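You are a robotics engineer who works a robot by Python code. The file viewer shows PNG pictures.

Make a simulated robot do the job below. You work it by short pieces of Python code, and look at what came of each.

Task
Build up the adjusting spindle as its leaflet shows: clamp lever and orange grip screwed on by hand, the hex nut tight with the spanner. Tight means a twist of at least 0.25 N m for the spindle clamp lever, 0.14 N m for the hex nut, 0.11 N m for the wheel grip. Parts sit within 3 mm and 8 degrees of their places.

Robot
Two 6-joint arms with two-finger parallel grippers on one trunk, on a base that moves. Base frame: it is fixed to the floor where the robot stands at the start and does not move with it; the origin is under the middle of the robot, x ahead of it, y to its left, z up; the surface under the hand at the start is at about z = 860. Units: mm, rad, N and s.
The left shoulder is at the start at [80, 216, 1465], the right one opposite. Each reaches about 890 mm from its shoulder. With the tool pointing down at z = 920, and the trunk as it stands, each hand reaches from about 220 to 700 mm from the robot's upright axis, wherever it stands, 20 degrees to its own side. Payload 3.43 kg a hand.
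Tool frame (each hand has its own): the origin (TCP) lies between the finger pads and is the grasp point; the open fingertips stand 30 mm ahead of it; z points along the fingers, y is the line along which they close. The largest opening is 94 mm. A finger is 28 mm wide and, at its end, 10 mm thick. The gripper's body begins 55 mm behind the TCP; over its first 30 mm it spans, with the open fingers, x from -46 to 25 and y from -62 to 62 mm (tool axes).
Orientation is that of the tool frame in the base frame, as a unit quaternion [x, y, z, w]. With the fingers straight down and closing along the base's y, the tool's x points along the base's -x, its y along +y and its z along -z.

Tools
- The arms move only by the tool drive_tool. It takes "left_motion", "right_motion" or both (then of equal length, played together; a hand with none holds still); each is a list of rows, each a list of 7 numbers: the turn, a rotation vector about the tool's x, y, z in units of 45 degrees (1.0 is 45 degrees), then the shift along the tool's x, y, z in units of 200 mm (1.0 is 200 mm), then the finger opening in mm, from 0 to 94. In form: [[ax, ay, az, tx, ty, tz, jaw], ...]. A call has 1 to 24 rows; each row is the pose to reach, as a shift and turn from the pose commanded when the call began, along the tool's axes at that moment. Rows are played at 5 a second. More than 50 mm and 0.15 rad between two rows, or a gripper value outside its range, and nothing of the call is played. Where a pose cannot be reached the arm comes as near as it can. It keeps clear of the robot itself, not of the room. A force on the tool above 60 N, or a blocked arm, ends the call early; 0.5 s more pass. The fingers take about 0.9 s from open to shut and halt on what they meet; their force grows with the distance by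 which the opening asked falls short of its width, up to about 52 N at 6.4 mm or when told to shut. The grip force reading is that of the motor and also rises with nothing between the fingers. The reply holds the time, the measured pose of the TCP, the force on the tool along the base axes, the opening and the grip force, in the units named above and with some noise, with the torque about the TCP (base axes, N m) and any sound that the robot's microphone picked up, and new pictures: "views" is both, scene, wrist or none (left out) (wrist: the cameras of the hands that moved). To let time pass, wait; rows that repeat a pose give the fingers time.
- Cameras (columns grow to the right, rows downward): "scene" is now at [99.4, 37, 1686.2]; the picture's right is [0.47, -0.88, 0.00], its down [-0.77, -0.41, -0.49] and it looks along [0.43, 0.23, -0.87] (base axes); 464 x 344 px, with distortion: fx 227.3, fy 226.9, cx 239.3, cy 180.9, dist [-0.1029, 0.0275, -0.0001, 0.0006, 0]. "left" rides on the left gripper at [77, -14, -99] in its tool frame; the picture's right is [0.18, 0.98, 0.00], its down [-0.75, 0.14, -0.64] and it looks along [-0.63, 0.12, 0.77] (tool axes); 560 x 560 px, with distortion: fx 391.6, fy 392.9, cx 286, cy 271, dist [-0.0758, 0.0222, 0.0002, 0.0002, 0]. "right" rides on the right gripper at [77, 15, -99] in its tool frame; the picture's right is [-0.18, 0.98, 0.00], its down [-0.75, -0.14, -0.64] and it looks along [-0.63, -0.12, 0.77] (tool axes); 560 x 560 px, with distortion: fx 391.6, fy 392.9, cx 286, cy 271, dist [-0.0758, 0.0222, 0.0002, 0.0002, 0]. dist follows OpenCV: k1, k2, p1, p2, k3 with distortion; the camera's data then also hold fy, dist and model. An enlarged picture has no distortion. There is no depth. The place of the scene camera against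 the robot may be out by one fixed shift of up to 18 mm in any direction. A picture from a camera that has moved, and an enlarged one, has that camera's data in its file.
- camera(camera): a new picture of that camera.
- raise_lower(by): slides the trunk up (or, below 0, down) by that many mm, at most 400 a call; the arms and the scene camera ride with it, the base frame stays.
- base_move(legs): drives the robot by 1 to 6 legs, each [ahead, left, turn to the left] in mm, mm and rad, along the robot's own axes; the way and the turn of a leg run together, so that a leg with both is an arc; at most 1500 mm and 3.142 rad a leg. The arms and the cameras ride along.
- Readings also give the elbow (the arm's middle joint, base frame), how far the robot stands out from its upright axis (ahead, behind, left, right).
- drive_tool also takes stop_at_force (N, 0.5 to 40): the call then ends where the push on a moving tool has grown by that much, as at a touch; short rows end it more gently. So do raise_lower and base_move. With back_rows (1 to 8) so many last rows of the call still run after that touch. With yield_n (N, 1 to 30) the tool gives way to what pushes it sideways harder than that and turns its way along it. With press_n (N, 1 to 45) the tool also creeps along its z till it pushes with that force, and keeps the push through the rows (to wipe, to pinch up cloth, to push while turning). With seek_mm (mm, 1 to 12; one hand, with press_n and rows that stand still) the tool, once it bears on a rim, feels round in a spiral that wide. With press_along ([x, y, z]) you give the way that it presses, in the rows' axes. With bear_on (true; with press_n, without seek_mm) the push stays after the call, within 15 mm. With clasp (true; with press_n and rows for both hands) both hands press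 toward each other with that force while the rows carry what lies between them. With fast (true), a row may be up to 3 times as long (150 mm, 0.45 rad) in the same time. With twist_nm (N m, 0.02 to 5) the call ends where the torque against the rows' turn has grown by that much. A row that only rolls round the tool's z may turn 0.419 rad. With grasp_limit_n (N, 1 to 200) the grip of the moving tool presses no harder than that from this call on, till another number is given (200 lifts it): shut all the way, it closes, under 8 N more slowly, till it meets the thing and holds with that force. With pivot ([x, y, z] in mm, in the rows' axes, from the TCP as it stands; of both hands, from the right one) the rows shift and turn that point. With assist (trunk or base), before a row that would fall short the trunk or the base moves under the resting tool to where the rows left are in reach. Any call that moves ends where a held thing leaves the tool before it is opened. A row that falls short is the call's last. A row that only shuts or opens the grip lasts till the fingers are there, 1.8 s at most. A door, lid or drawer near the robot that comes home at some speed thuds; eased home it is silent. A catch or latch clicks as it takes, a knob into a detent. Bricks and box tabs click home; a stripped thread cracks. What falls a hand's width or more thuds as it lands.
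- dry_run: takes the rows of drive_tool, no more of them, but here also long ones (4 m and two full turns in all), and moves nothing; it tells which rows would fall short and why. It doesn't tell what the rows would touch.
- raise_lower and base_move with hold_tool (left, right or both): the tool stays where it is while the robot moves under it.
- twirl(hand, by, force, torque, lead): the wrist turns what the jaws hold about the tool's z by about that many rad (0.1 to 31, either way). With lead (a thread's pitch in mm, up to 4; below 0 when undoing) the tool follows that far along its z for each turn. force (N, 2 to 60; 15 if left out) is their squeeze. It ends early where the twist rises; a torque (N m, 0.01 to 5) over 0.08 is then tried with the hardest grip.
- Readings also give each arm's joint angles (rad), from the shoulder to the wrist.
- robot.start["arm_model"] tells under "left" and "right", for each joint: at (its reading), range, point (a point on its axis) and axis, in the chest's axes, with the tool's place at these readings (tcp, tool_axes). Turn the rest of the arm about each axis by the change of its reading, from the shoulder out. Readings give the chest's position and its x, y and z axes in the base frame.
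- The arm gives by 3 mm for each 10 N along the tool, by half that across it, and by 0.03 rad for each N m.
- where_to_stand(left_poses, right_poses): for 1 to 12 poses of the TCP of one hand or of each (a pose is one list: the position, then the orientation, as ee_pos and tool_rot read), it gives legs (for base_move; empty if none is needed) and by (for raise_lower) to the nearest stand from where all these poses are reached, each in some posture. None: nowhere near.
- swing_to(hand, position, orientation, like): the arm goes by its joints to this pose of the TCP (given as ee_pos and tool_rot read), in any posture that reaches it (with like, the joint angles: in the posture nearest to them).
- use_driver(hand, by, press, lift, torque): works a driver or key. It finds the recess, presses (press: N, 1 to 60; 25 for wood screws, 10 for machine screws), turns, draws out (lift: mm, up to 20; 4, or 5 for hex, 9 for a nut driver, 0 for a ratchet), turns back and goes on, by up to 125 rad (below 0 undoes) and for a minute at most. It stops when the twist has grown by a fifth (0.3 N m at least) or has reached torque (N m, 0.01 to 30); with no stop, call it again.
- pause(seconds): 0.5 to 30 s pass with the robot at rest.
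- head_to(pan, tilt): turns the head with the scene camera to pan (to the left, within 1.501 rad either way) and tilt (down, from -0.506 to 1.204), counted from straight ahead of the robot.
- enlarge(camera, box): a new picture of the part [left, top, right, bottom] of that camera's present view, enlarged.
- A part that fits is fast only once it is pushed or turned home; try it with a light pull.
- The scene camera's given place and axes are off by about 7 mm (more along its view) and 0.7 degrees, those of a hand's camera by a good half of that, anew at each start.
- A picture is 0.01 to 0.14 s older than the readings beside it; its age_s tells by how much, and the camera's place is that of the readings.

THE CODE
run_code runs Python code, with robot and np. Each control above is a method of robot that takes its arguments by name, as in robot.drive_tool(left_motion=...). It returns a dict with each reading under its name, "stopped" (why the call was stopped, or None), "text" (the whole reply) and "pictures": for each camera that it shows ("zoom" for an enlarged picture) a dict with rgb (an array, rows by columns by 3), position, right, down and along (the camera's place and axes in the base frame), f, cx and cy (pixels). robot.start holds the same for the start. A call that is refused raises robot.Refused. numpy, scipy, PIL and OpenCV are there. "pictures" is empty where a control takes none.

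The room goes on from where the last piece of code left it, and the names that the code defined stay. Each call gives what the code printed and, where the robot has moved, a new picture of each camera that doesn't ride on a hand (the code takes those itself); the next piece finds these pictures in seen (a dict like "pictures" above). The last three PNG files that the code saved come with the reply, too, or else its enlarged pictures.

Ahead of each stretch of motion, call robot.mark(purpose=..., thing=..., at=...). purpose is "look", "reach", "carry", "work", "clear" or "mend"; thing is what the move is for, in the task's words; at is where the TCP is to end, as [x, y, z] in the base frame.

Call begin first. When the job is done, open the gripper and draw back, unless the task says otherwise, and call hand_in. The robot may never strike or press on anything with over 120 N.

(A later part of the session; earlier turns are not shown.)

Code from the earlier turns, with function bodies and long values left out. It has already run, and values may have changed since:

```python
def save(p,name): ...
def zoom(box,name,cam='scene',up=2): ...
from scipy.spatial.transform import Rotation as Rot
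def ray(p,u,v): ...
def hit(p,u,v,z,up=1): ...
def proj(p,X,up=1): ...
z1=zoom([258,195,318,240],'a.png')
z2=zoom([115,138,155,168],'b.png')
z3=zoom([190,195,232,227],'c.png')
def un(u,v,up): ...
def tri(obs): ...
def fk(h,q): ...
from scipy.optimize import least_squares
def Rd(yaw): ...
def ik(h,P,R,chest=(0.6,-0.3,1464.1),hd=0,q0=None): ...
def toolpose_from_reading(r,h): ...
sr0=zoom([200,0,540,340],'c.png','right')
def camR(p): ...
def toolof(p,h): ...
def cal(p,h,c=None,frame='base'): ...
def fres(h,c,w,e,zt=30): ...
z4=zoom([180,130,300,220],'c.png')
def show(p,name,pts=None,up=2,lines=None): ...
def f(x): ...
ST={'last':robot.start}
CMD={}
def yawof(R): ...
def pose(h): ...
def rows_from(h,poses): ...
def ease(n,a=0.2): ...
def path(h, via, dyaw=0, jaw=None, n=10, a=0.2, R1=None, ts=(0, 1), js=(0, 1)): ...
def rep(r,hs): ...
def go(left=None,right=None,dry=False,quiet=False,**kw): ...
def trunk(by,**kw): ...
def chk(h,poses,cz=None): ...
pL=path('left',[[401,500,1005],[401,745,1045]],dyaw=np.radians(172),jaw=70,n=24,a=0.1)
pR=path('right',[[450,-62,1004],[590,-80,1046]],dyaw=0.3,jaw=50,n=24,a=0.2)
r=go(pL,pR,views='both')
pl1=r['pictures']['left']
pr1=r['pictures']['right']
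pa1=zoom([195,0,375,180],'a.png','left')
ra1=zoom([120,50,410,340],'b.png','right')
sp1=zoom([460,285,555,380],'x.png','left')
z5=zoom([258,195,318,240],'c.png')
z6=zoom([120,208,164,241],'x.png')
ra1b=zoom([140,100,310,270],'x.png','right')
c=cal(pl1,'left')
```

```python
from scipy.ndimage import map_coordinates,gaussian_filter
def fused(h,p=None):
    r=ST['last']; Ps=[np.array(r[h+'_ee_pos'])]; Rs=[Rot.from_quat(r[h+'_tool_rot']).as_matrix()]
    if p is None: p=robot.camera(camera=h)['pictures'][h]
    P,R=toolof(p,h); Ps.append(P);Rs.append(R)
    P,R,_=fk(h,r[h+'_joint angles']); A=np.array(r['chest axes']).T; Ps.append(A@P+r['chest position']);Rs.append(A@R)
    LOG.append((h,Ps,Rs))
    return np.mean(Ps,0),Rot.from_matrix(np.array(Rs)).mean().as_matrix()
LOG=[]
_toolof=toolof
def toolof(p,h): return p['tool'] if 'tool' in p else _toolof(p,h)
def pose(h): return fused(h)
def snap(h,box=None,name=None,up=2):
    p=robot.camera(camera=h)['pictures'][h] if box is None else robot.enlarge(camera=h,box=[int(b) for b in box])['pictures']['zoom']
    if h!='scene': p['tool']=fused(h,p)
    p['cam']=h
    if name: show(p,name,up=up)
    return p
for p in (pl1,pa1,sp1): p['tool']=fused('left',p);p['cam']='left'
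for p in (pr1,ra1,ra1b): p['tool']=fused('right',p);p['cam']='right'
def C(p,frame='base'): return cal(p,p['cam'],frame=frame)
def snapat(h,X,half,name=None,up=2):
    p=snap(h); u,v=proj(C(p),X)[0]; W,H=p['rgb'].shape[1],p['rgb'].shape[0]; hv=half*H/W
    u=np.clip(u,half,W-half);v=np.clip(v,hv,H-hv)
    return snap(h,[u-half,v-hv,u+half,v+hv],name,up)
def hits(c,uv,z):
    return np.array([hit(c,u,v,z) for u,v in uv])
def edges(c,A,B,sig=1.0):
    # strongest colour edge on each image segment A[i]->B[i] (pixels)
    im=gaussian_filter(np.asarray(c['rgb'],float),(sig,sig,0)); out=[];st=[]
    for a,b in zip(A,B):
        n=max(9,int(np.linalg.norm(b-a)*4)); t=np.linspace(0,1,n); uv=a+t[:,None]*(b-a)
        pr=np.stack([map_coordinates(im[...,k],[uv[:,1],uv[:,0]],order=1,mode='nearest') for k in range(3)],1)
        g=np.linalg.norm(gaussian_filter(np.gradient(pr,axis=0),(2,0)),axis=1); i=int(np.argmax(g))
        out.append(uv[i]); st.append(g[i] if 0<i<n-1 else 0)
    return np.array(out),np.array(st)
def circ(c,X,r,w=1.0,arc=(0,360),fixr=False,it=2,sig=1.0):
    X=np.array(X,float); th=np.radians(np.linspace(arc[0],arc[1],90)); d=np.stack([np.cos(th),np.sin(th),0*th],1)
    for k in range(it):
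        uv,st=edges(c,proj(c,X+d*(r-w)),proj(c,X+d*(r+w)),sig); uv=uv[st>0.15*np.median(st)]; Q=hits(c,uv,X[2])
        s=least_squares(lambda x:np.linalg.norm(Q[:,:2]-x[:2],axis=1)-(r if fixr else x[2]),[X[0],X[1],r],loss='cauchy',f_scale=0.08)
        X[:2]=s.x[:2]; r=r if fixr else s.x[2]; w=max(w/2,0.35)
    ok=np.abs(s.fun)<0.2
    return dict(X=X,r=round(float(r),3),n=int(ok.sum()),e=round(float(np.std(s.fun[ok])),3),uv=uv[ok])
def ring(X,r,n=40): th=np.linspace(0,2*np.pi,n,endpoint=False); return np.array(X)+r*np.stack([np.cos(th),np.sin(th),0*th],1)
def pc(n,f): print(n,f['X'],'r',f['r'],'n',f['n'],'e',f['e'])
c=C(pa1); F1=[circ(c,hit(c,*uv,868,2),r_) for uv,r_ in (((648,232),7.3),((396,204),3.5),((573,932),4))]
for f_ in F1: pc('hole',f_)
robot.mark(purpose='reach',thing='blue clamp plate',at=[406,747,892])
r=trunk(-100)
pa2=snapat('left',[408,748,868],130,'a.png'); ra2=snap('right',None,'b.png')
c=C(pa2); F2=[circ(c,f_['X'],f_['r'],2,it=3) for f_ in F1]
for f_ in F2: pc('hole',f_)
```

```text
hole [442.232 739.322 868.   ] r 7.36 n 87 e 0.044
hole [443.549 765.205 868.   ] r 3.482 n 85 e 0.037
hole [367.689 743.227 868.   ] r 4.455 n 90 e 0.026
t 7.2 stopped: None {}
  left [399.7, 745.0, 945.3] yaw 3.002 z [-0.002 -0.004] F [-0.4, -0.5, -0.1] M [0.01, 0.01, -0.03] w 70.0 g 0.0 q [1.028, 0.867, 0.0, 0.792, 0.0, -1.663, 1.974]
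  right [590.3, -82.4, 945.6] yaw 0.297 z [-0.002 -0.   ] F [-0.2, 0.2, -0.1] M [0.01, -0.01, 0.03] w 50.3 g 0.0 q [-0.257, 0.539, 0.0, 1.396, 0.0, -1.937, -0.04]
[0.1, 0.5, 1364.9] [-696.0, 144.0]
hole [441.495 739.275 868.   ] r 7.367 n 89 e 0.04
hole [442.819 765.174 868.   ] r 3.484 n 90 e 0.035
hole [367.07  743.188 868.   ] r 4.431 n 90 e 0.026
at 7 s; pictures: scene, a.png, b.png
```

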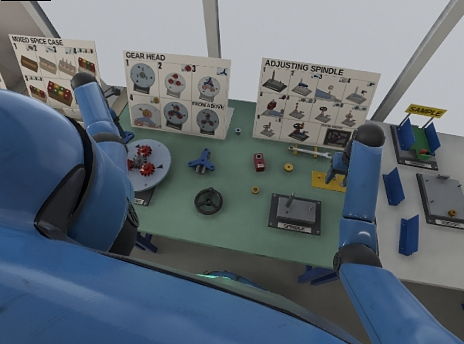

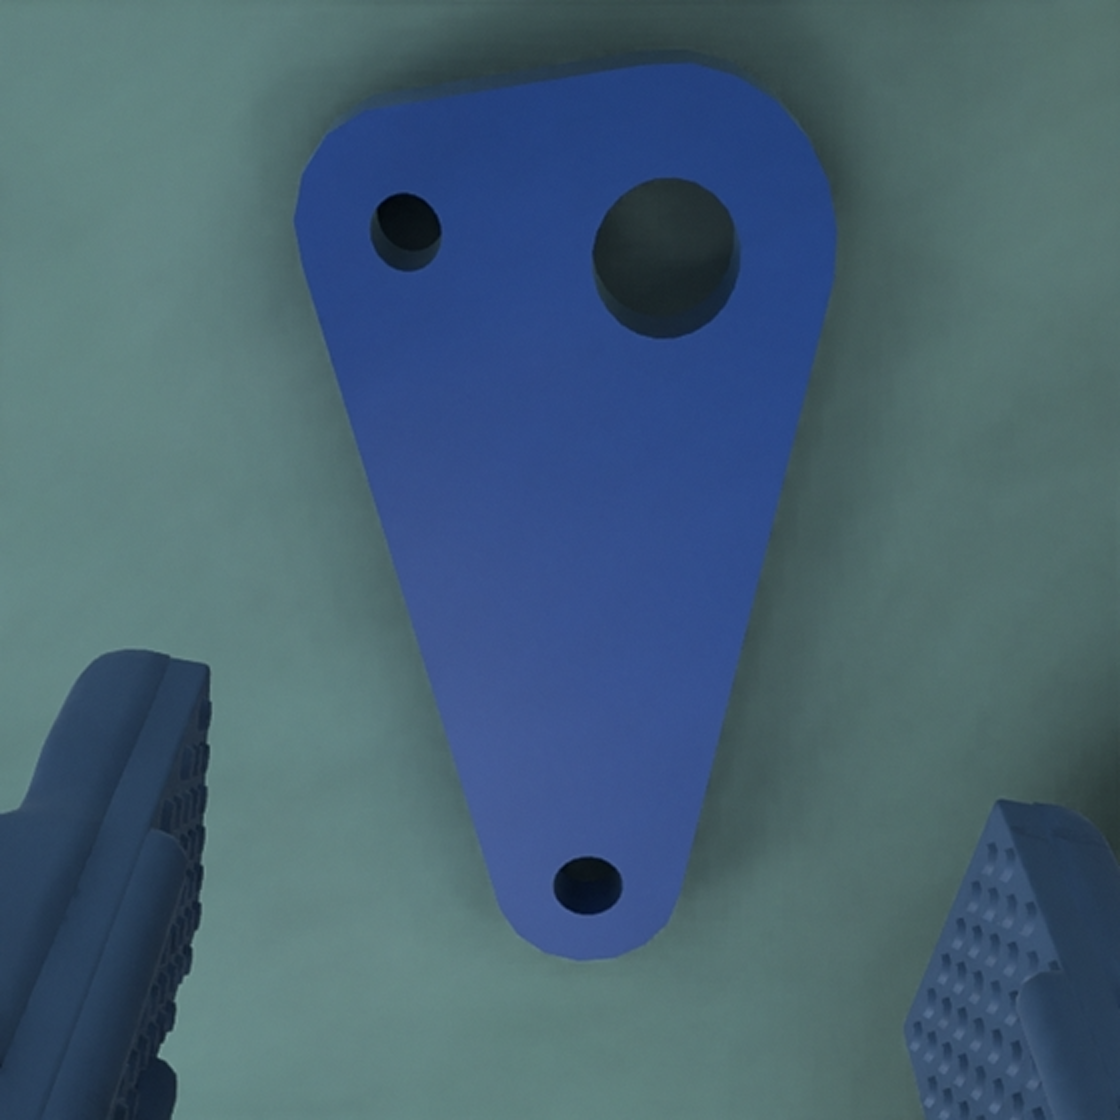

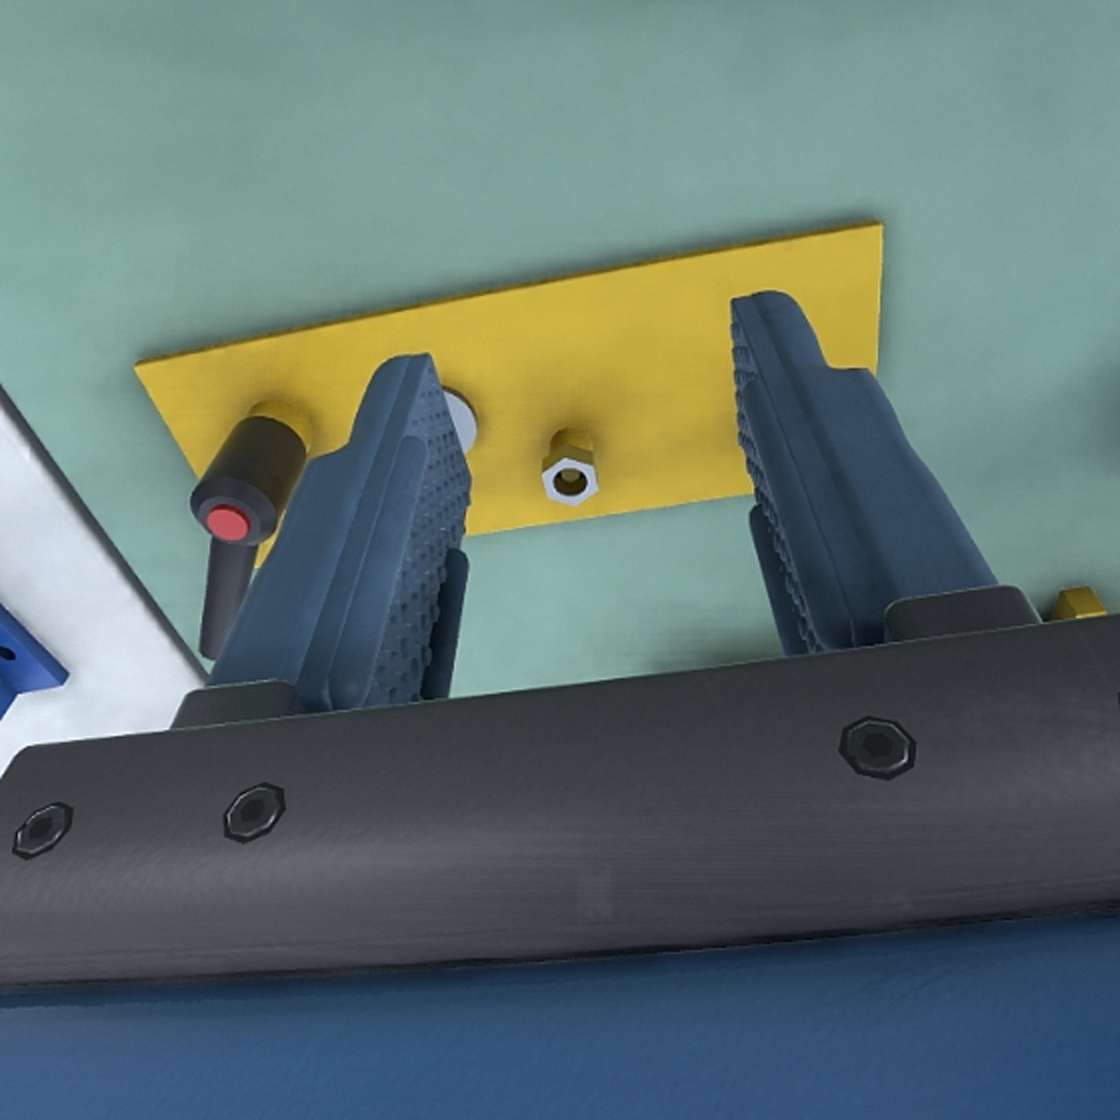

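```python
ra2b=snap('right',[60,150,330,420]); zs2=snapat('scene',[460,0,900],32); zs2b=snapat('scene',[700,50,880],32)
c=C(pa2); zt=867
A0,A1,B0,B1=[hit(c,*uv,zt,2) for uv in ((300,250),(500,905),(833,290),(680,903))]
da=(A0-A1)/np.linalg.norm(A0-A1); db=(B0-B1)/np.linalg.norm(B0-B1); bis=(da+db)/np.linalg.norm(da+db)
tt=np.linalg.solve(np.c_[da[:2],-db[:2]],(B1-A1)[:2]); apex=A1+tt[0]*da
F2=[circ(c,np.r_[f_['X'][:2],zt],f_['r'],1.5,it=3) for f_ in F2]; Hb=F2[0]['X']
for z in (858,859,860,861): pc(z,circ(c,np.r_[Hb[:2],z],7.4,.6,arc=(120,240),fixr=True))
G=apex+bis*((Hb-apex)@bis-37); G[2]=890.7; yawG=np.arctan2(-bis[1],-bis[0])%(2*np.pi)
print(Hb,G,np.degrees(yawG),np.degrees(np.arccos(da@db)))
def to(h,P,yaw=None,jaw=None,n=6,via=(),a=0.3,**k):
    # path to P (and yaw, the short way), corrected for the offset between command and measurement
    Pm,Rm=pose(h); off=CMD[h][0]-Pm; dy=0 if yaw is None else (yaw-yawof(Rm)+np.pi)%(2*np.pi)-np.pi
    return path(h,[np.array(v)+off for v in via]+[np.array(P)+off],dy,jaw,n,a,**k)
def hold(h,jaw,n=1): return [(CMD[h][0],CMD[h][1],jaw)]*n
robot.mark(purpose='reach',thing='blue clamp plate',at=list(map(float,G)))
r=go(left=to('left',G+[0,0,0],yawG,jaw=58,n=7,via=[G+[0,0,18]],ts=(0,.7)))
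pa3=snapat('left',[408,748,868],170,'a.png'); print(pa3['tool'][0])
c=C(pa3); F3=[circ(c,f_['X'],f_['r'],2,it=3) for f_ in F2]
for f_ in F3: pc('hole',f_)
```

```text
858 [440.984 739.134 858.   ] r 7.4 n 86 e 0.051
859 [441.252 739.195 859.   ] r 7.4 n 84 e 0.047
860 [441.519 739.27  860.   ] r 7.4 n 85 e 0.043
861 [441.784 739.336 861.   ] r 7.4 n 85 e 0.044
[441.266 739.201 867.   ] [403.674 745.647 890.7  ] 184.31695642468515 22.162266679393003
t 8.9 stopped: None {}
  left [402.5, 745.0, 891.0] yaw -3.070 z [ 0.006 -0.002] F [0.0, -1.2, 1.3] M [-0.02, 0.06, 0.04] w 57.3 g 0.0 q [1.026, 0.92, 0.0, 0.517, 0.005, -1.436, 2.187]
[402.793 746.275 891.029]
hole [440.926 740.178 867.   ] r 7.411 n 90 e 0.045
hole [442.221 766.265 867.   ] r 3.508 n 90 e 0.034
hole [366.051 744.155 867.   ] r 4.431 n 90 e 0.034
at 9 s; pictures: scene, a.png
```

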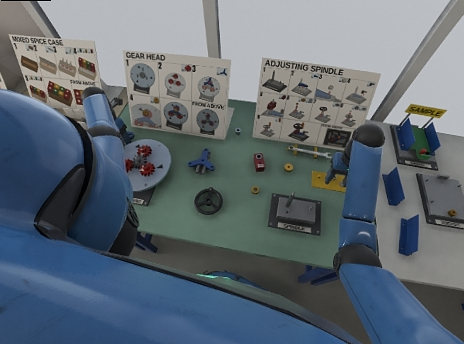

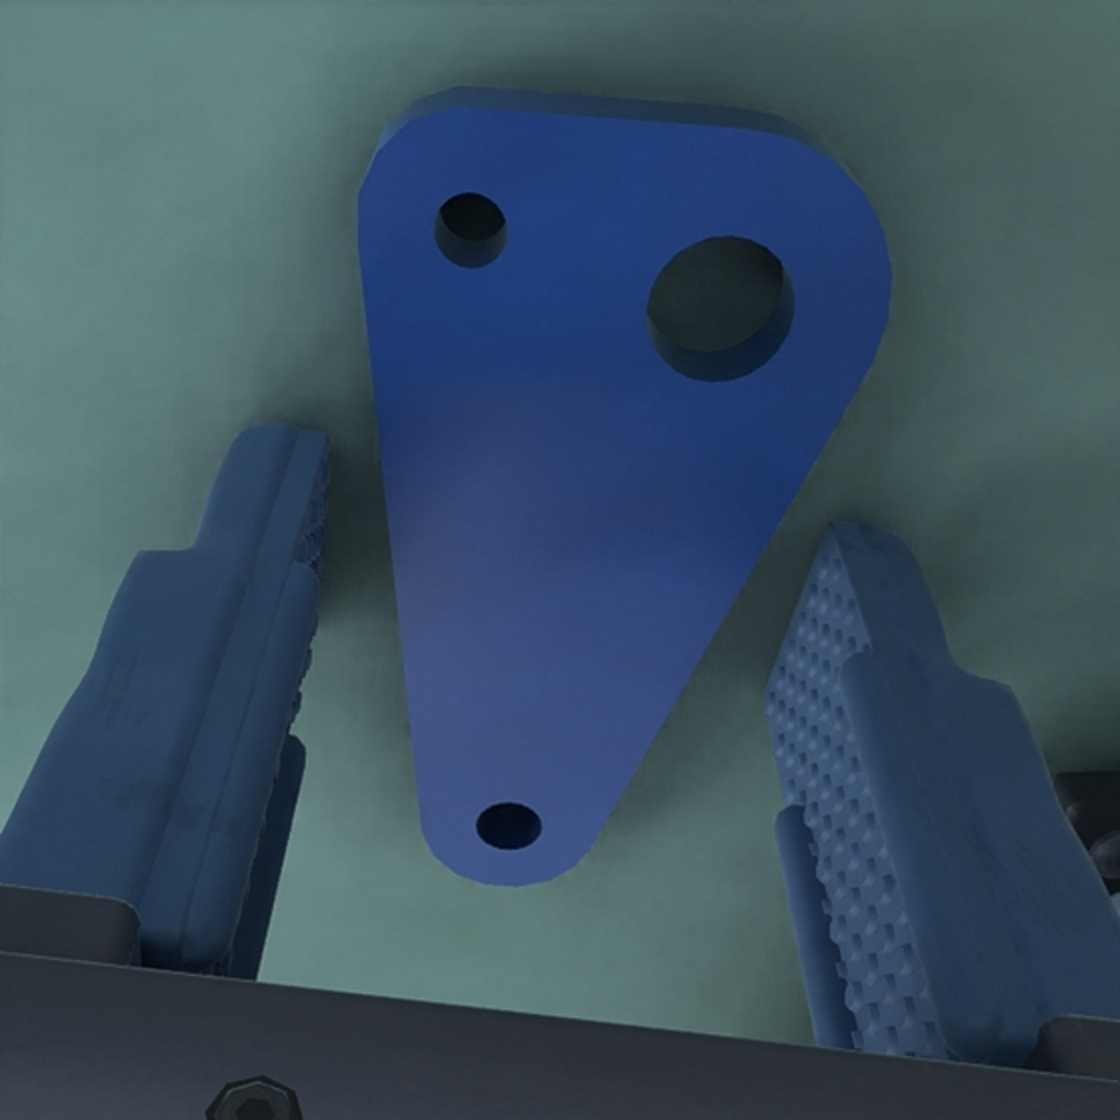

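```python
r=go(left=hold('left',0,1),grasp_limit_n=28)
pa4=snapat('left',[408,748,868],170); c=C(pa4); F4=[circ(c,f_['X'],f_['r'],2.5,it=4) for f_ in F3]
for f_ in F4: pc('hole',f_)
Pg,Rg=pa4['tool']; HT=[Rg.T@(f_['X']-Pg) for f_ in F4]; print(HT,Rg[:2,2])
if r['left_width']>35:
    robot.mark(purpose='carry',thing='blue clamp plate',at=[452,-2,918])
    r=trunk(143)
    P,R=pose('left'); pa5=snapat('left',P+R@[5,0,24],170,'a.png'); c=C(pa5); P,R=pa5['tool']
    F5=[circ(c,P+R@x,f_['r'],2,it=3) for x,f_ in zip(HT,F4)]
    for f_ in F5: pc('hole',f_); print(R.T@(f_['X']-P))
```

```text
t 10.0 stopped: None {'left_mean force': [-0.12, 0.29, 0.37], 'right_mean force': [0.01, 0.31, -0.16]}
  left [403.0, 744.6, 891.0] yaw -3.070 z [0.004 0.002] F [0.0, 0.1, 1.0] M [0.03, 0.02, 0.01] w 43.0 g 25.4 q [1.025, 0.918, 0.0, 0.52, 0.002, -1.436, 2.189]
hole [440.489 738.603 867.   ] r 7.424 n 90 e 0.042
hole [441.964 764.704 867.   ] r 3.51 n 90 e 0.034
hole [365.605 742.959 867.   ] r 4.433 n 87 e 0.056
[array([36.493,  9.506, 23.798]), array([ 39.85 , -16.42 ,  23.823]), array([-37.88 ,  -0.251,  23.547])] [0.003 0.001]
t 12.3 stopped: None {}
  left [403.0, 744.4, 1032.6] yaw -3.070 z [0.002 0.   ] F [-0.1, 0.4, -0.4] M [-0.02, 0.02, -0.04] w 43.0 g 24.9 q [1.025, 0.92, 0.0, 0.517, 0.003, -1.435, 2.189]
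  right [590.0, -81.9, 1088.4] yaw 0.297 z [-0.002 -0.   ] F [-0.2, 0.3, 1.3] M [-0.01, 0.03, -0.02] w 50.3 g 0.1 q [-0.257, 0.539, 0.0, 1.396, 0.0, -1.936, -0.04]
[1.4, 0.1, 1507.0] [-839.0, 1.0]
hole [ 441.076  738.995 1009.039] r 7.46 n 85 e 0.047
[36.532  9.487 23.798]
hole [ 442.572  765.095 1008.996] r 3.536 n 86 e 0.045
[ 39.909 -16.437  23.823]
hole [ 366.201  743.343 1009.055] r 4.463 n 83 e 0.053
[-37.833  -0.259  23.547]
at 12 s; pictures: scene, a.png
```

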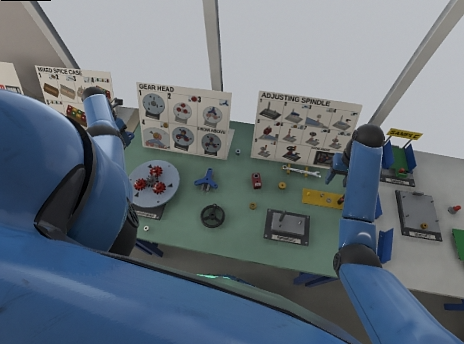

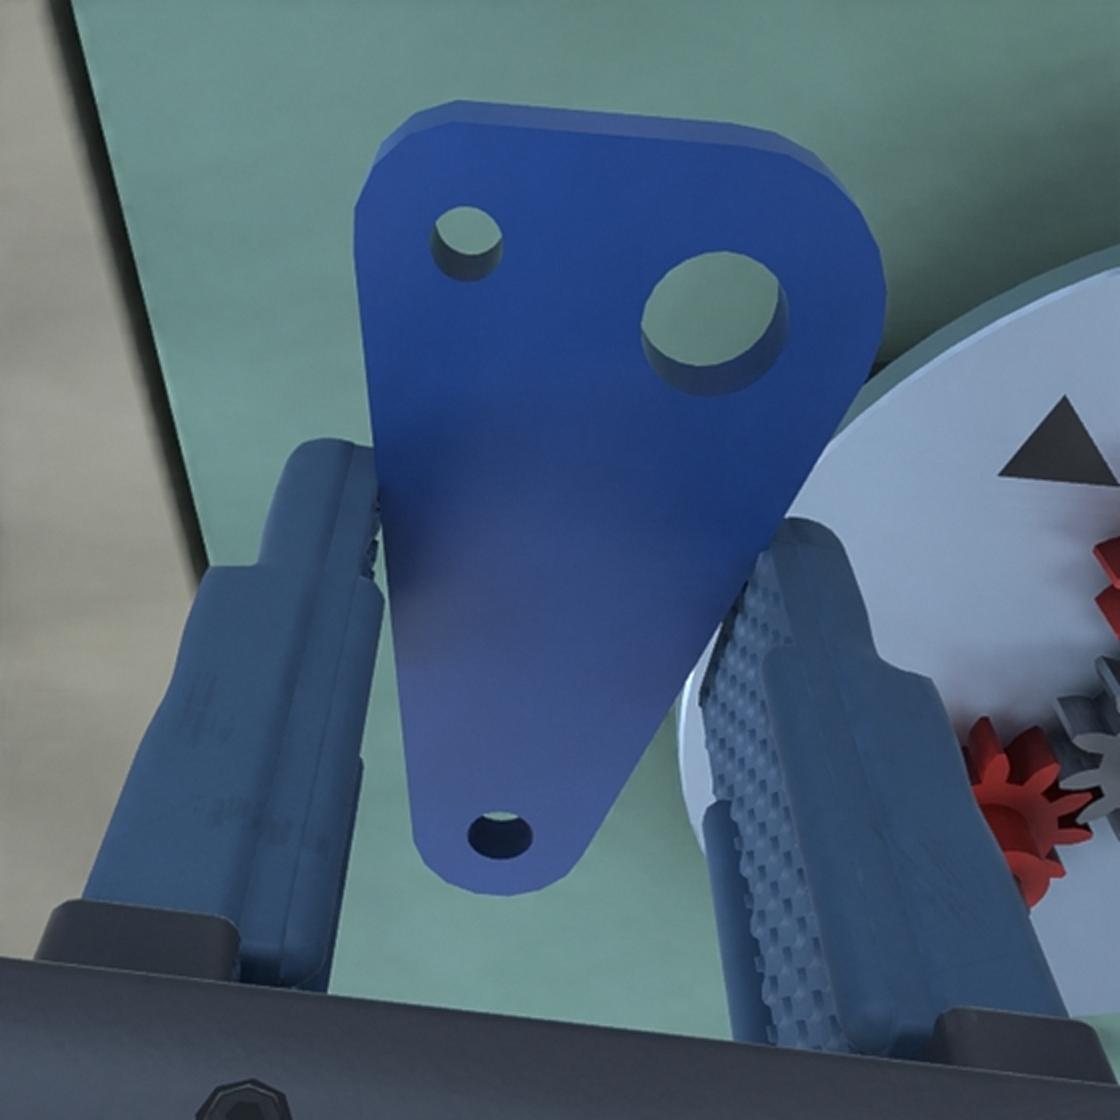

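```python
for p in (z1,z2,z3,z4,z5,z6): p['cam']='scene'
sr0['cam']='right'; sr0['tool']=(np.array([387.1,-49.1,1000.1]),_toolof(sr0,'right')[1])
print('lever btn',tri([(C(ra1),195,463,2),(C(ra2),227,522,2)]))
print('nut',tri([(C(ra1),645,436,2),(C(ra2),570,481,2)]))
print('rack',tri([(C(ra1),46,273,2),(C(ra2),135,365,2)]),tri([(C(ra1),1059,65,2),(C(ra2),883,225,2)]))
c=C(sr0); B=[hit(c,*uv,866,2) for uv in ((955,118),(111,561),(350,924))]; print(B); print('stud base',hit(c,426,800,884,2),[hit(c,439,887,z,2) for z in (908,912,916)])
c=C(z5); print([hit(c,*uv,866,2) for uv in ((143,572),(793,693),(809,283),(197,174))])
print('sp',hit(c,375,322,884,2),'pin',hit(c,364,423,884,2),'stud',hit(c,680,379,884,2))
for z in (975,980,985): print(hit(c,449,165,z,2))
for z in (908,912,916): print(hit(c,707,341,z,2))
print('block',hit(C(sr0),877,320,866,2),[hit(C(sr0),921,357,z,2) for z in (882,884,886,888)])
show(zs2,'a.png'); zs3=snapat('scene',[460,0,920],32,'b.png')
def rows_from(h,poses):
    P0,R0=CMD[h]; out=[]; prev=np.zeros(3)
    for P,R,j in poses:
        rv=Rot.from_matrix(R0.T@R).as_rotvec(); a=np.linalg.norm(rv)
        if a>1e-6:
            alt=rv*(a-2*np.pi)/a
            if np.linalg.norm(alt-prev)<np.linalg.norm(rv-prev): rv=alt
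        prev=rv; out.append(list(map(float,np.r_[rv/(np.pi/4),R0.T@(P-P0)/200,j])))
    return out
```

```text
lever btn (array([ 638.809, -158.467,  902.194]), [0.3, 0.3])
nut (array([636.571, -80.633, 877.332]), [0.09, 0.09])
rack (array([ 624.424, -194.279,  860.509]), [0.27, 0.27]) (array([569.628, -17.603, 862.595]), [0.32, 0.32])
[array([368.323,  59.23 , 866.   ]), array([414.913, -91.987, 866.   ]), array([517.961, -60.369, 866.   ])]
stud base [470.906 -37.758 884.   ] [array([474.688, -37.762, 908.   ]), array([471.302, -37.785, 912.   ]), array([467.917, -37.808, 916.   ])]
[array([368.653,  59.927, 866.   ]), array([415.333, -89.4  , 866.   ]), array([516.379, -58.036, 866.   ]), array([470.152,  91.251, 866.   ])]
sp [446.995  35.211 884.   ] pin [421.781  27.507 884.   ] stud [468.68  -36.341 884.   ]
[450.626  35.593 975.   ]
[448.212  35.626 980.   ]
[445.799  35.66  985.   ]
[469.891 -36.404 908.   ]
[468.028 -36.009 912.   ]
[466.164 -35.613 916.   ]
block [397.057  50.702 866.   ] [array([398.768,  52.149, 882.   ]), array([398.003,  51.288, 884.   ]), array([397.238,  50.426, 886.   ]), array([396.473,  49.565, 888.   ])]
at 12 s; pictures: a.png, b.png
```

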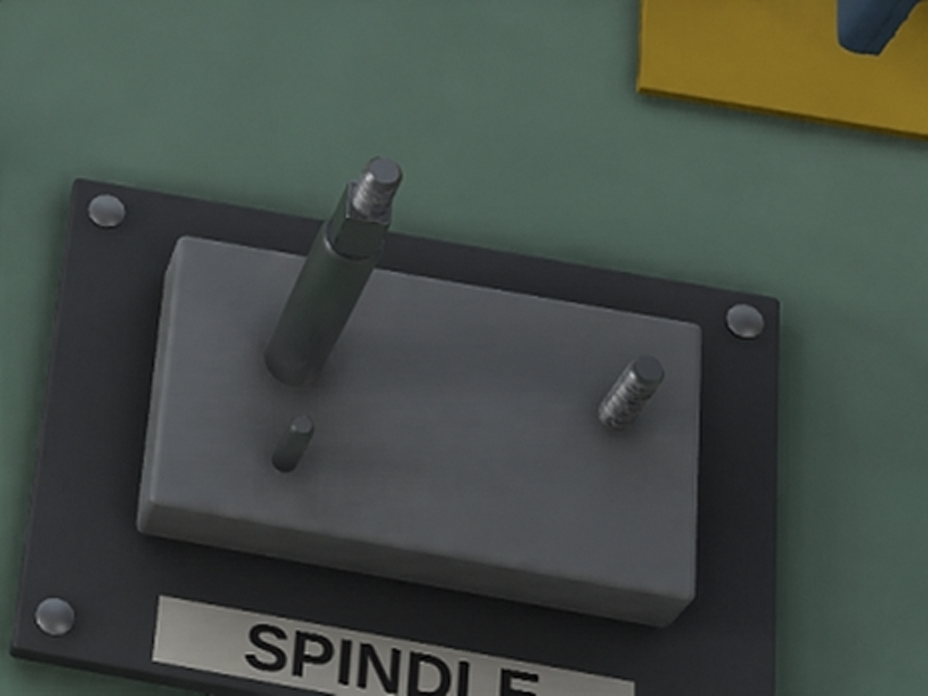

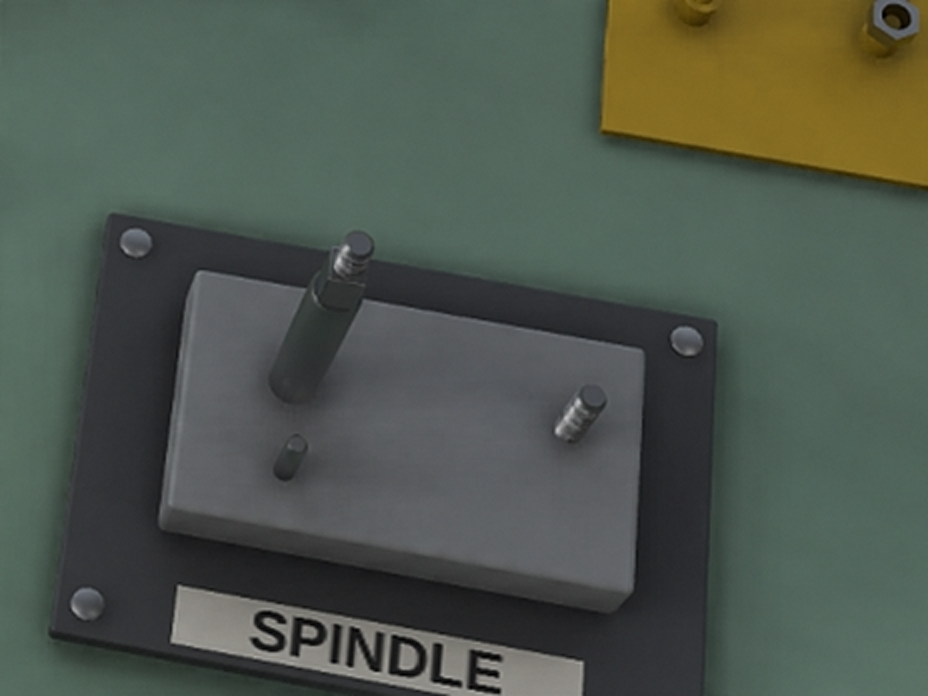

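```python
Lv=np.array([638.8,-158.5,902.2]); E=hit(C(ra1),162,668,905,2); print('lever arm',E,np.arctan2(*(E-Lv)[[1,0]]),np.linalg.norm((E-Lv)[:2]))
yl=float(np.arctan2(*(E-Lv)[[1,0]]))
SP=np.array([448.5,34.5,983]); yawP=np.radians(-65.4)
T=SP-Rd(yawP)@HT[0]; T[2]=1031; print(T)
pL=path('left',[[455,500,1030],[470,250,1031],T],dyaw=yawP-yawof(CMD['left'][1])%(2*np.pi),n=24,a=0.25)
pR=path('right',[[630,-161,1000]],dyaw=yl-0.3,jaw=44,n=24,a=0.3)
chk('left',pL);chk('right',pR)
r=go(pL,pR,dry=True)
```

```text
lever arm [ 679.941 -167.201  905.   ] -0.20841640375376952 42.051265385716164
[ 455.048   -2.638 1031.   ]
left max err 0.0 min margin 0.054 q end [-0.529  0.238  0.     1.677  0.    -1.915 -0.613]
right max err 0.0 min margin 0.072 q end [-0.099  0.59   0.     1.028 -0.    -1.619  0.308]
every row is in reach
at 12 s; pictures: scene
```

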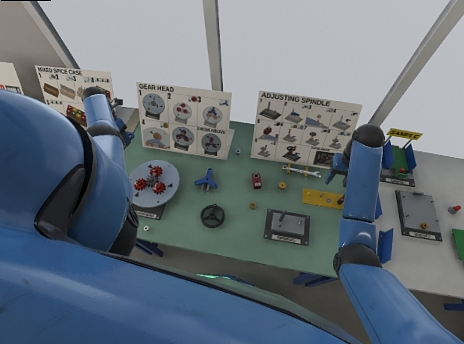

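```python
robot.mark(purpose='carry',thing='blue clamp plate',at=[455,-3,917])
r=go(pL,pR,fast=True)
pb0=snap('left'); P,R=pb0['tool']; pb1=snapat('left',P+R@[20,0,24],170,'a.png'); print(P,R[:2,2])
rb0=snap('right'); rb1=snapat('right',Lv+[15,0,0],110,'b.png')
```

```text
t 17.6 stopped: None {}
  left [455.2, -2.8, 1029.9] yaw -1.141 z [-0.003 -0.001] F [0.3, -0.4, -0.4] M [0.0, 0.0, -0.01] w 43.1 g 25.3 q [-0.527, 0.241, 0.0, 1.67, 0.003, -1.915, -0.611]
  right [629.8, -163.2, 999.4] yaw -0.210 z [0.002 0.004] F [-0.3, 0.6, 0.0] M [-0.01, -0.01, -0.01] w 44.1 g 0.1 q [-0.094, 0.593, 0.0, 1.023, 0.003, -1.614, 0.305]
[ 455.166   -2.872 1030.103] [-0.005 -0.   ]
at 18 s; pictures: scene, a.png, b.png
```

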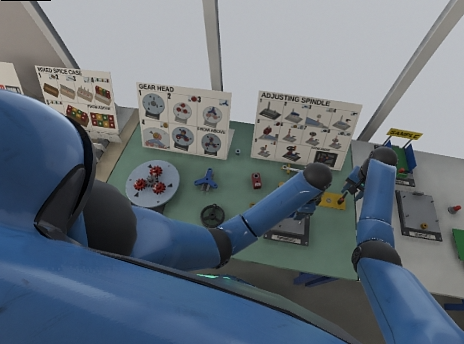

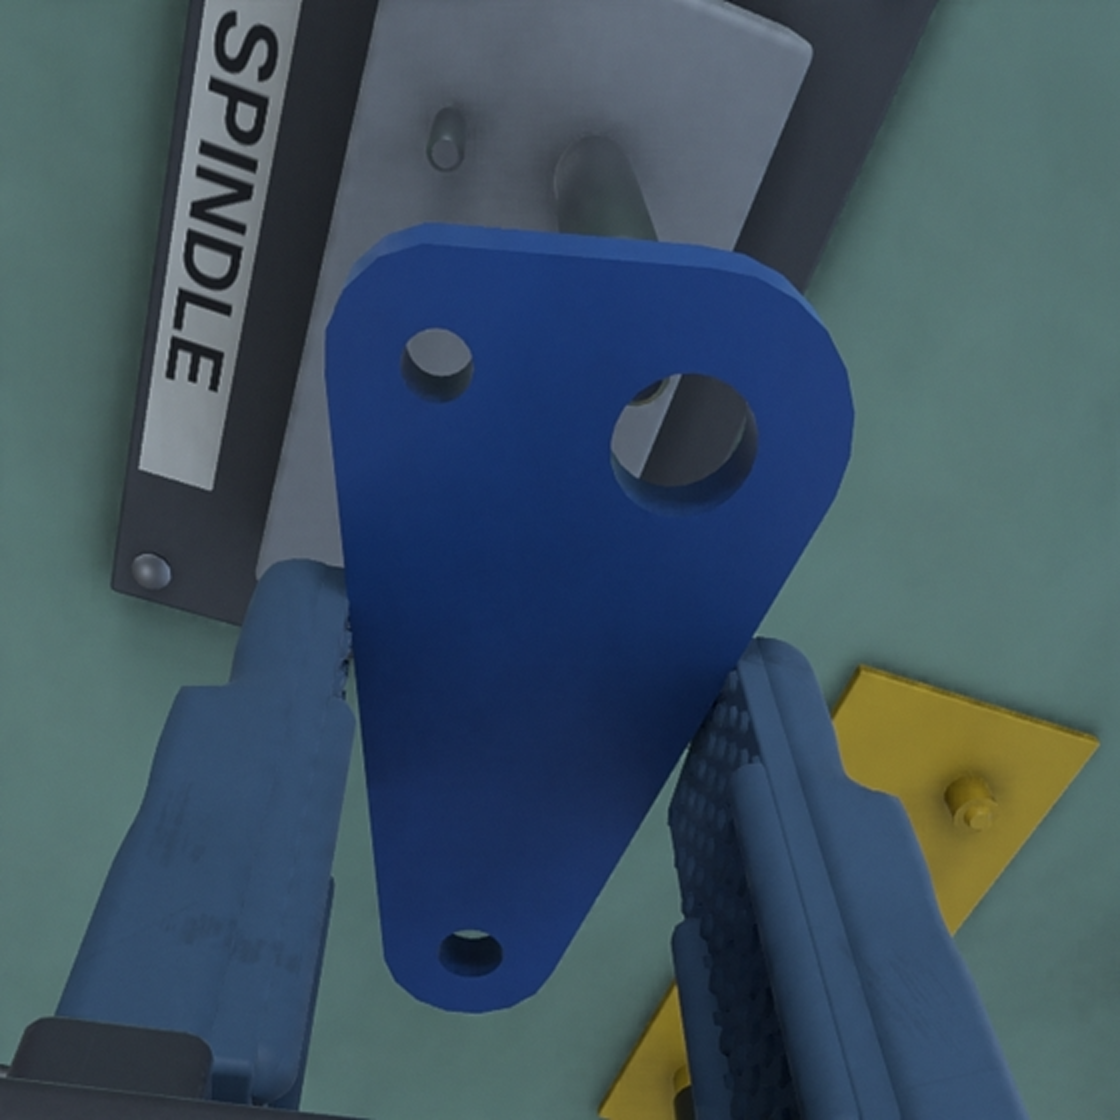

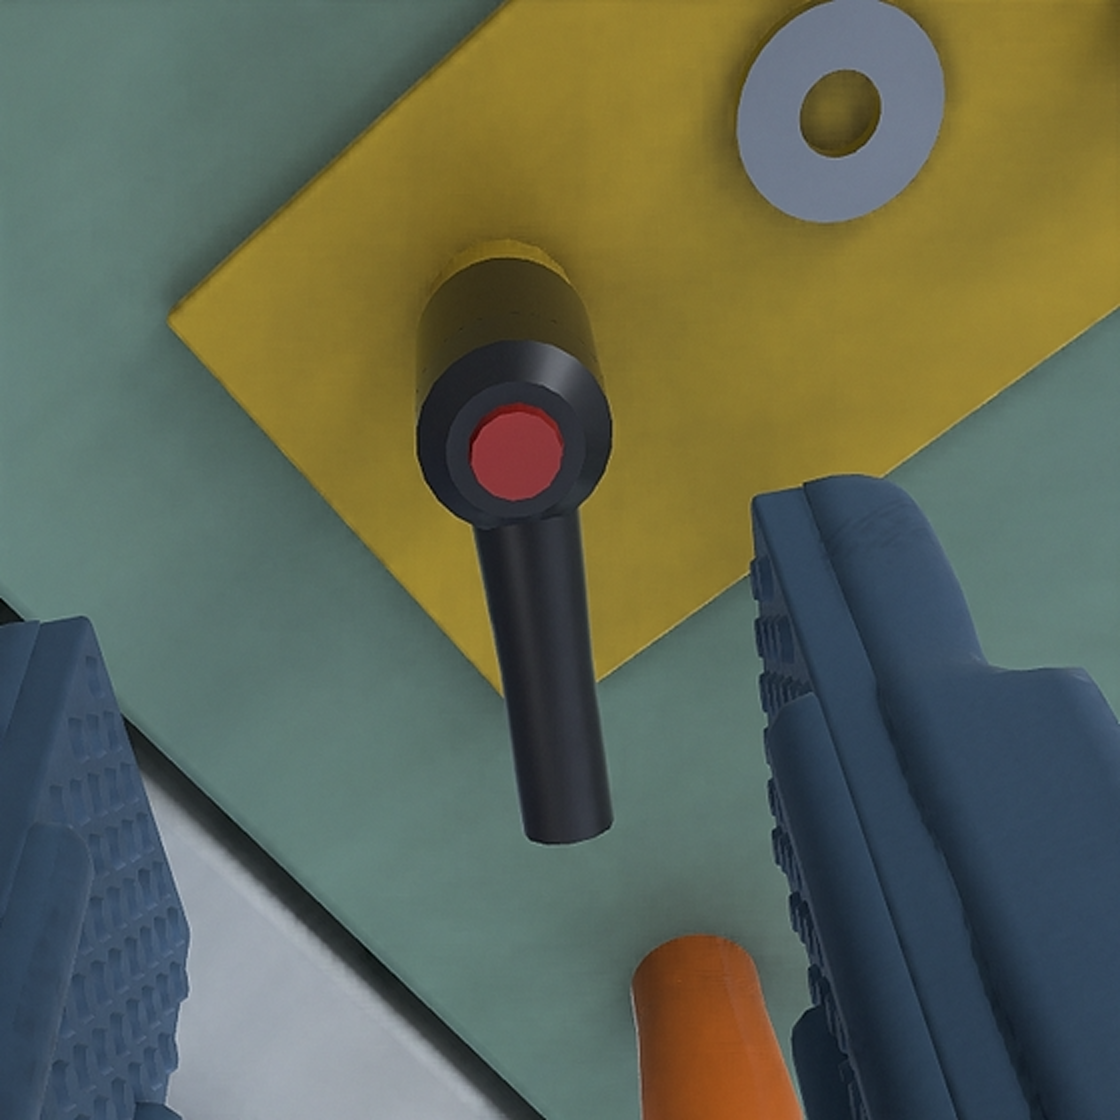

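```python
pb2=snap('left',[60,0,400,340],'a.png'); pb3=snapat('left',[440,32,900],60,'b.png'); pb4=snapat('left',P+R@HT[0],47,'c.png')
c=C(pb1)
print('bolt nr',hit(c,151,571,866,2),'label',hit(c,139,470,866,2),hit(c,212,490,866,2),[hit(C(sr0),*uv,866,2) for uv in ((199,478),(240,550))])
print('sp base',hit(c,594,178,885,2),'pin base',hit(c,448,125,885,2),[hit(c,445,151,z,2) for z in (902,906,910)])
P,R=pb1['tool']; F5=[circ(c,P+R@x,f_['r'],1,it=3) for x,f_ in zip(HT,F4)]
for f_ in F5: pc('hole',f_); print(R.T@(f_['X']-P))
```

```text
bolt nr [413.992 -92.563 866.   ] label [401.537 -71.804 866.   ] [416.684 -66.637 866.   ] [array([402.007, -71.128, 866.   ]), array([417.457, -66.557, 866.   ])]
sp base [444.995  33.676 885.   ] pin base [419.493  25.517 885.   ] [array([420.22 ,  24.795, 902.   ]), array([419.979,  25.471, 906.   ]), array([419.739,  26.146, 910.   ])]
hole [ 448.362   34.259 1006.329] r 7.456 n 82 e 0.046
[36.529  9.458 23.798]
hole [ 423.428   26.582 1006.42 ] r 3.507 n 85 e 0.05
[ 39.99  -16.4    23.823]
hole [ 470.661  -37.311 1006.49 ] r 4.451 n 62 e 0.073
[-37.804  -0.239  23.547]
at 18 s; pictures: a.png, b.png, c.png
```

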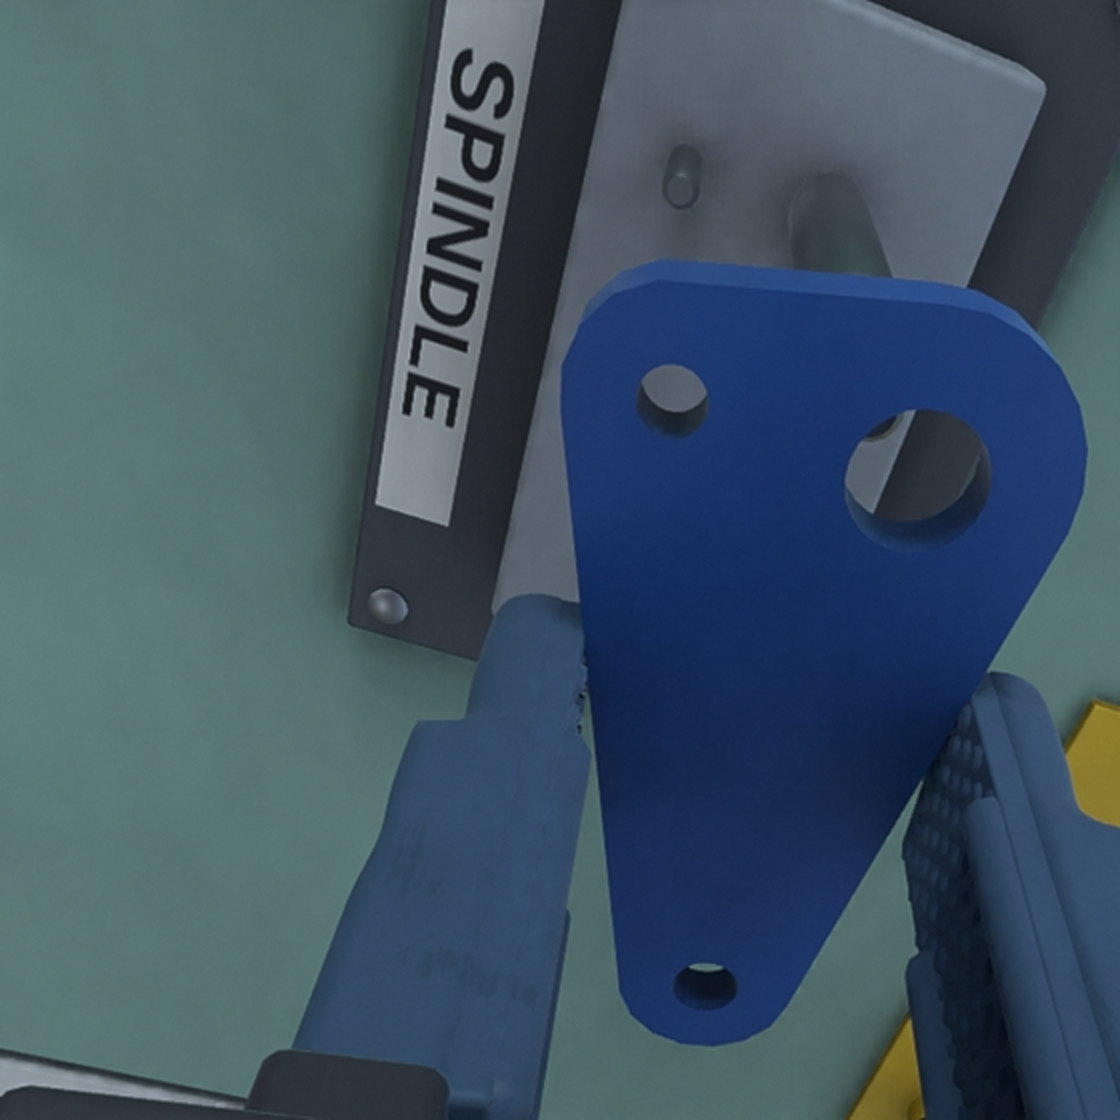

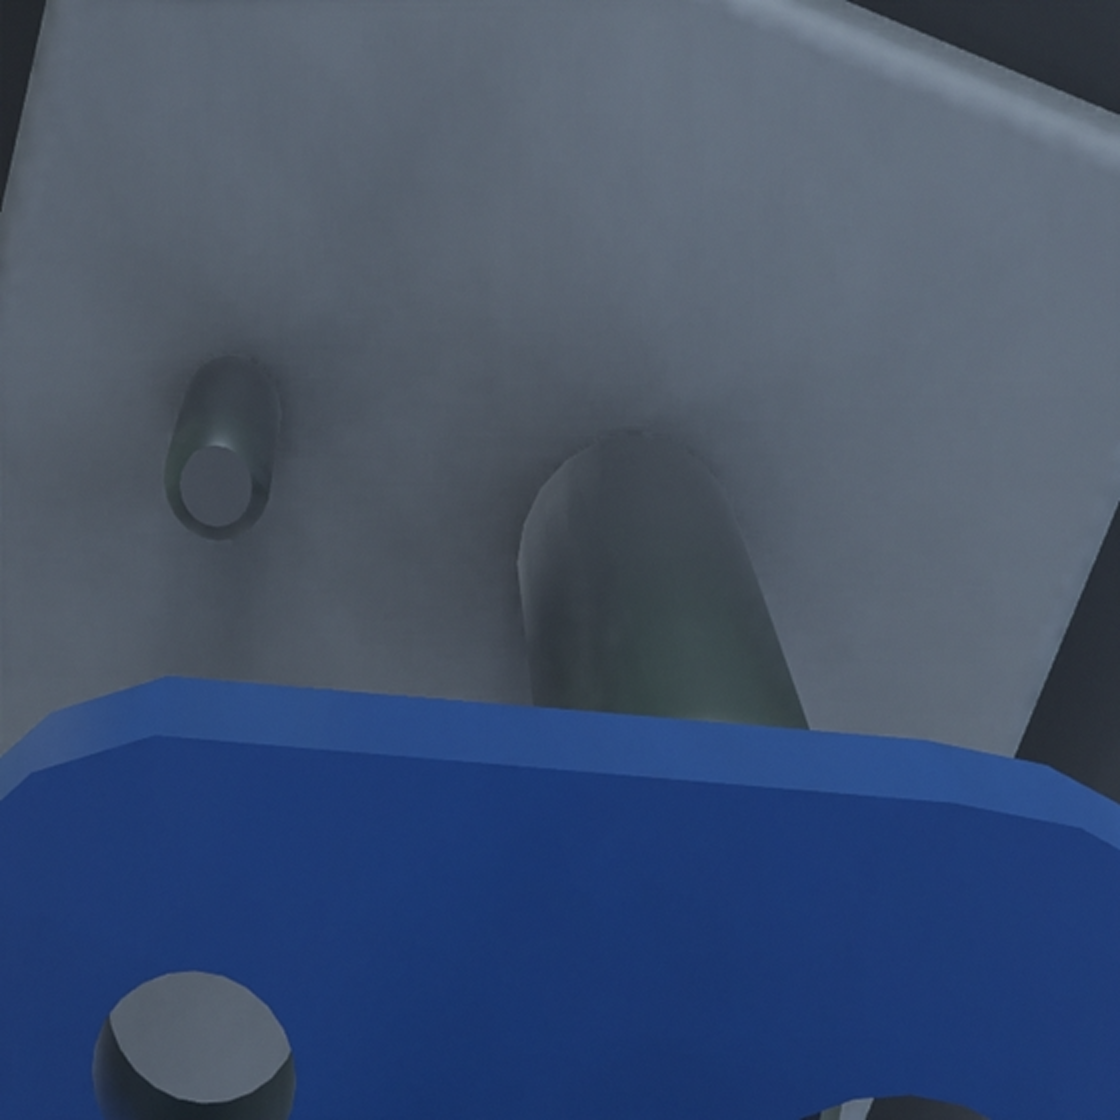

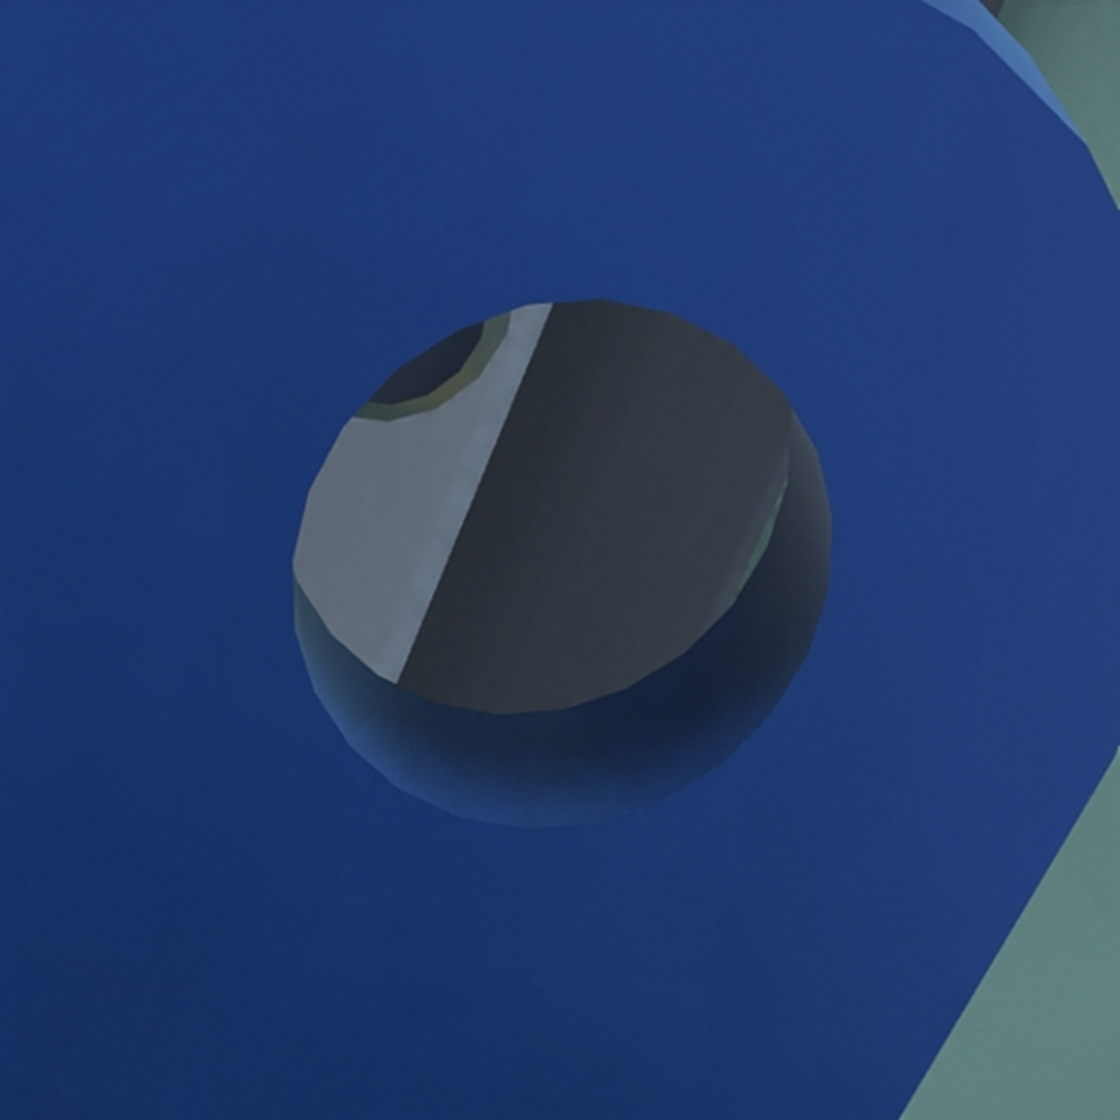

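```python
def fitc(c,uvs,z,r=None,up=2,x0=None):
    Q=np.array([hit(c,u,v,z,up) for u,v in uvs])[:,:2]; m=Q.mean(0) if x0 is None else np.array(x0[:2],float)
    s=least_squares(lambda x:np.linalg.norm(Q-x[:2],axis=1)-(r or x[2]),[m[0],m[1],r or 4]); return np.r_[s.x[:2],z],round(float(r or s.x[2]),2),round(float(s.fun.std()),3)
for z in (978,982,986): print(fitc(C(pb4),[(360,417),(390,421),(438,408),(478,378),(503,342),(510,312)],z,4,x0=[445,34]))
print(fitc(C(pb3),[(519,560),(540,488),(585,443),(640,430),(690,447),(720,487)],885,7,x0=[445,34]))
SP=np.array([445.3,34.0,983])
def place_at(h,xt,X,R1=None):
    # TCP position that puts the tool point xt at X
    R1=pose(h)[1] if R1 is None else R1; return np.array(X)-R1@xt
HT=[R.T@(f_['X']-P) for f_ in F5]
r=go(left=to('left',place_at('left',HT[0],[445.3,34,981]),via=[place_at('left',HT[0],[445.3,34,996])],n=5),stop_at_force=5)
P,R=pose('left'); pb5=snapat('left',P+R@HT[0],50,'a.png');pb6=snap('left',[60,0,400,340],'b.png')
```

```text
(array([447.521,  31.447, 978.   ]), 4.0, 0.028)
(array([446.326,  32.324, 982.   ]), 4.0, 0.038)
(array([445.131,  33.202, 986.   ]), 4.0, 0.049)
(array([445.074,  33.478, 885.   ]), 7.0, 0.089)
t 19.1 stopped: None {}
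  left [450.5, -2.0, 1003.4] yaw -1.139 z [-0.003 -0.001] F [0.3, 0.2, -0.9] M [0.0, 0.02, 0.02] w 43.1 g 24.8 q [-0.531, 0.22, 0.0, 1.616, 0.003, -1.84, -0.607]
at 19 s; pictures: scene, a.png, b.png
```

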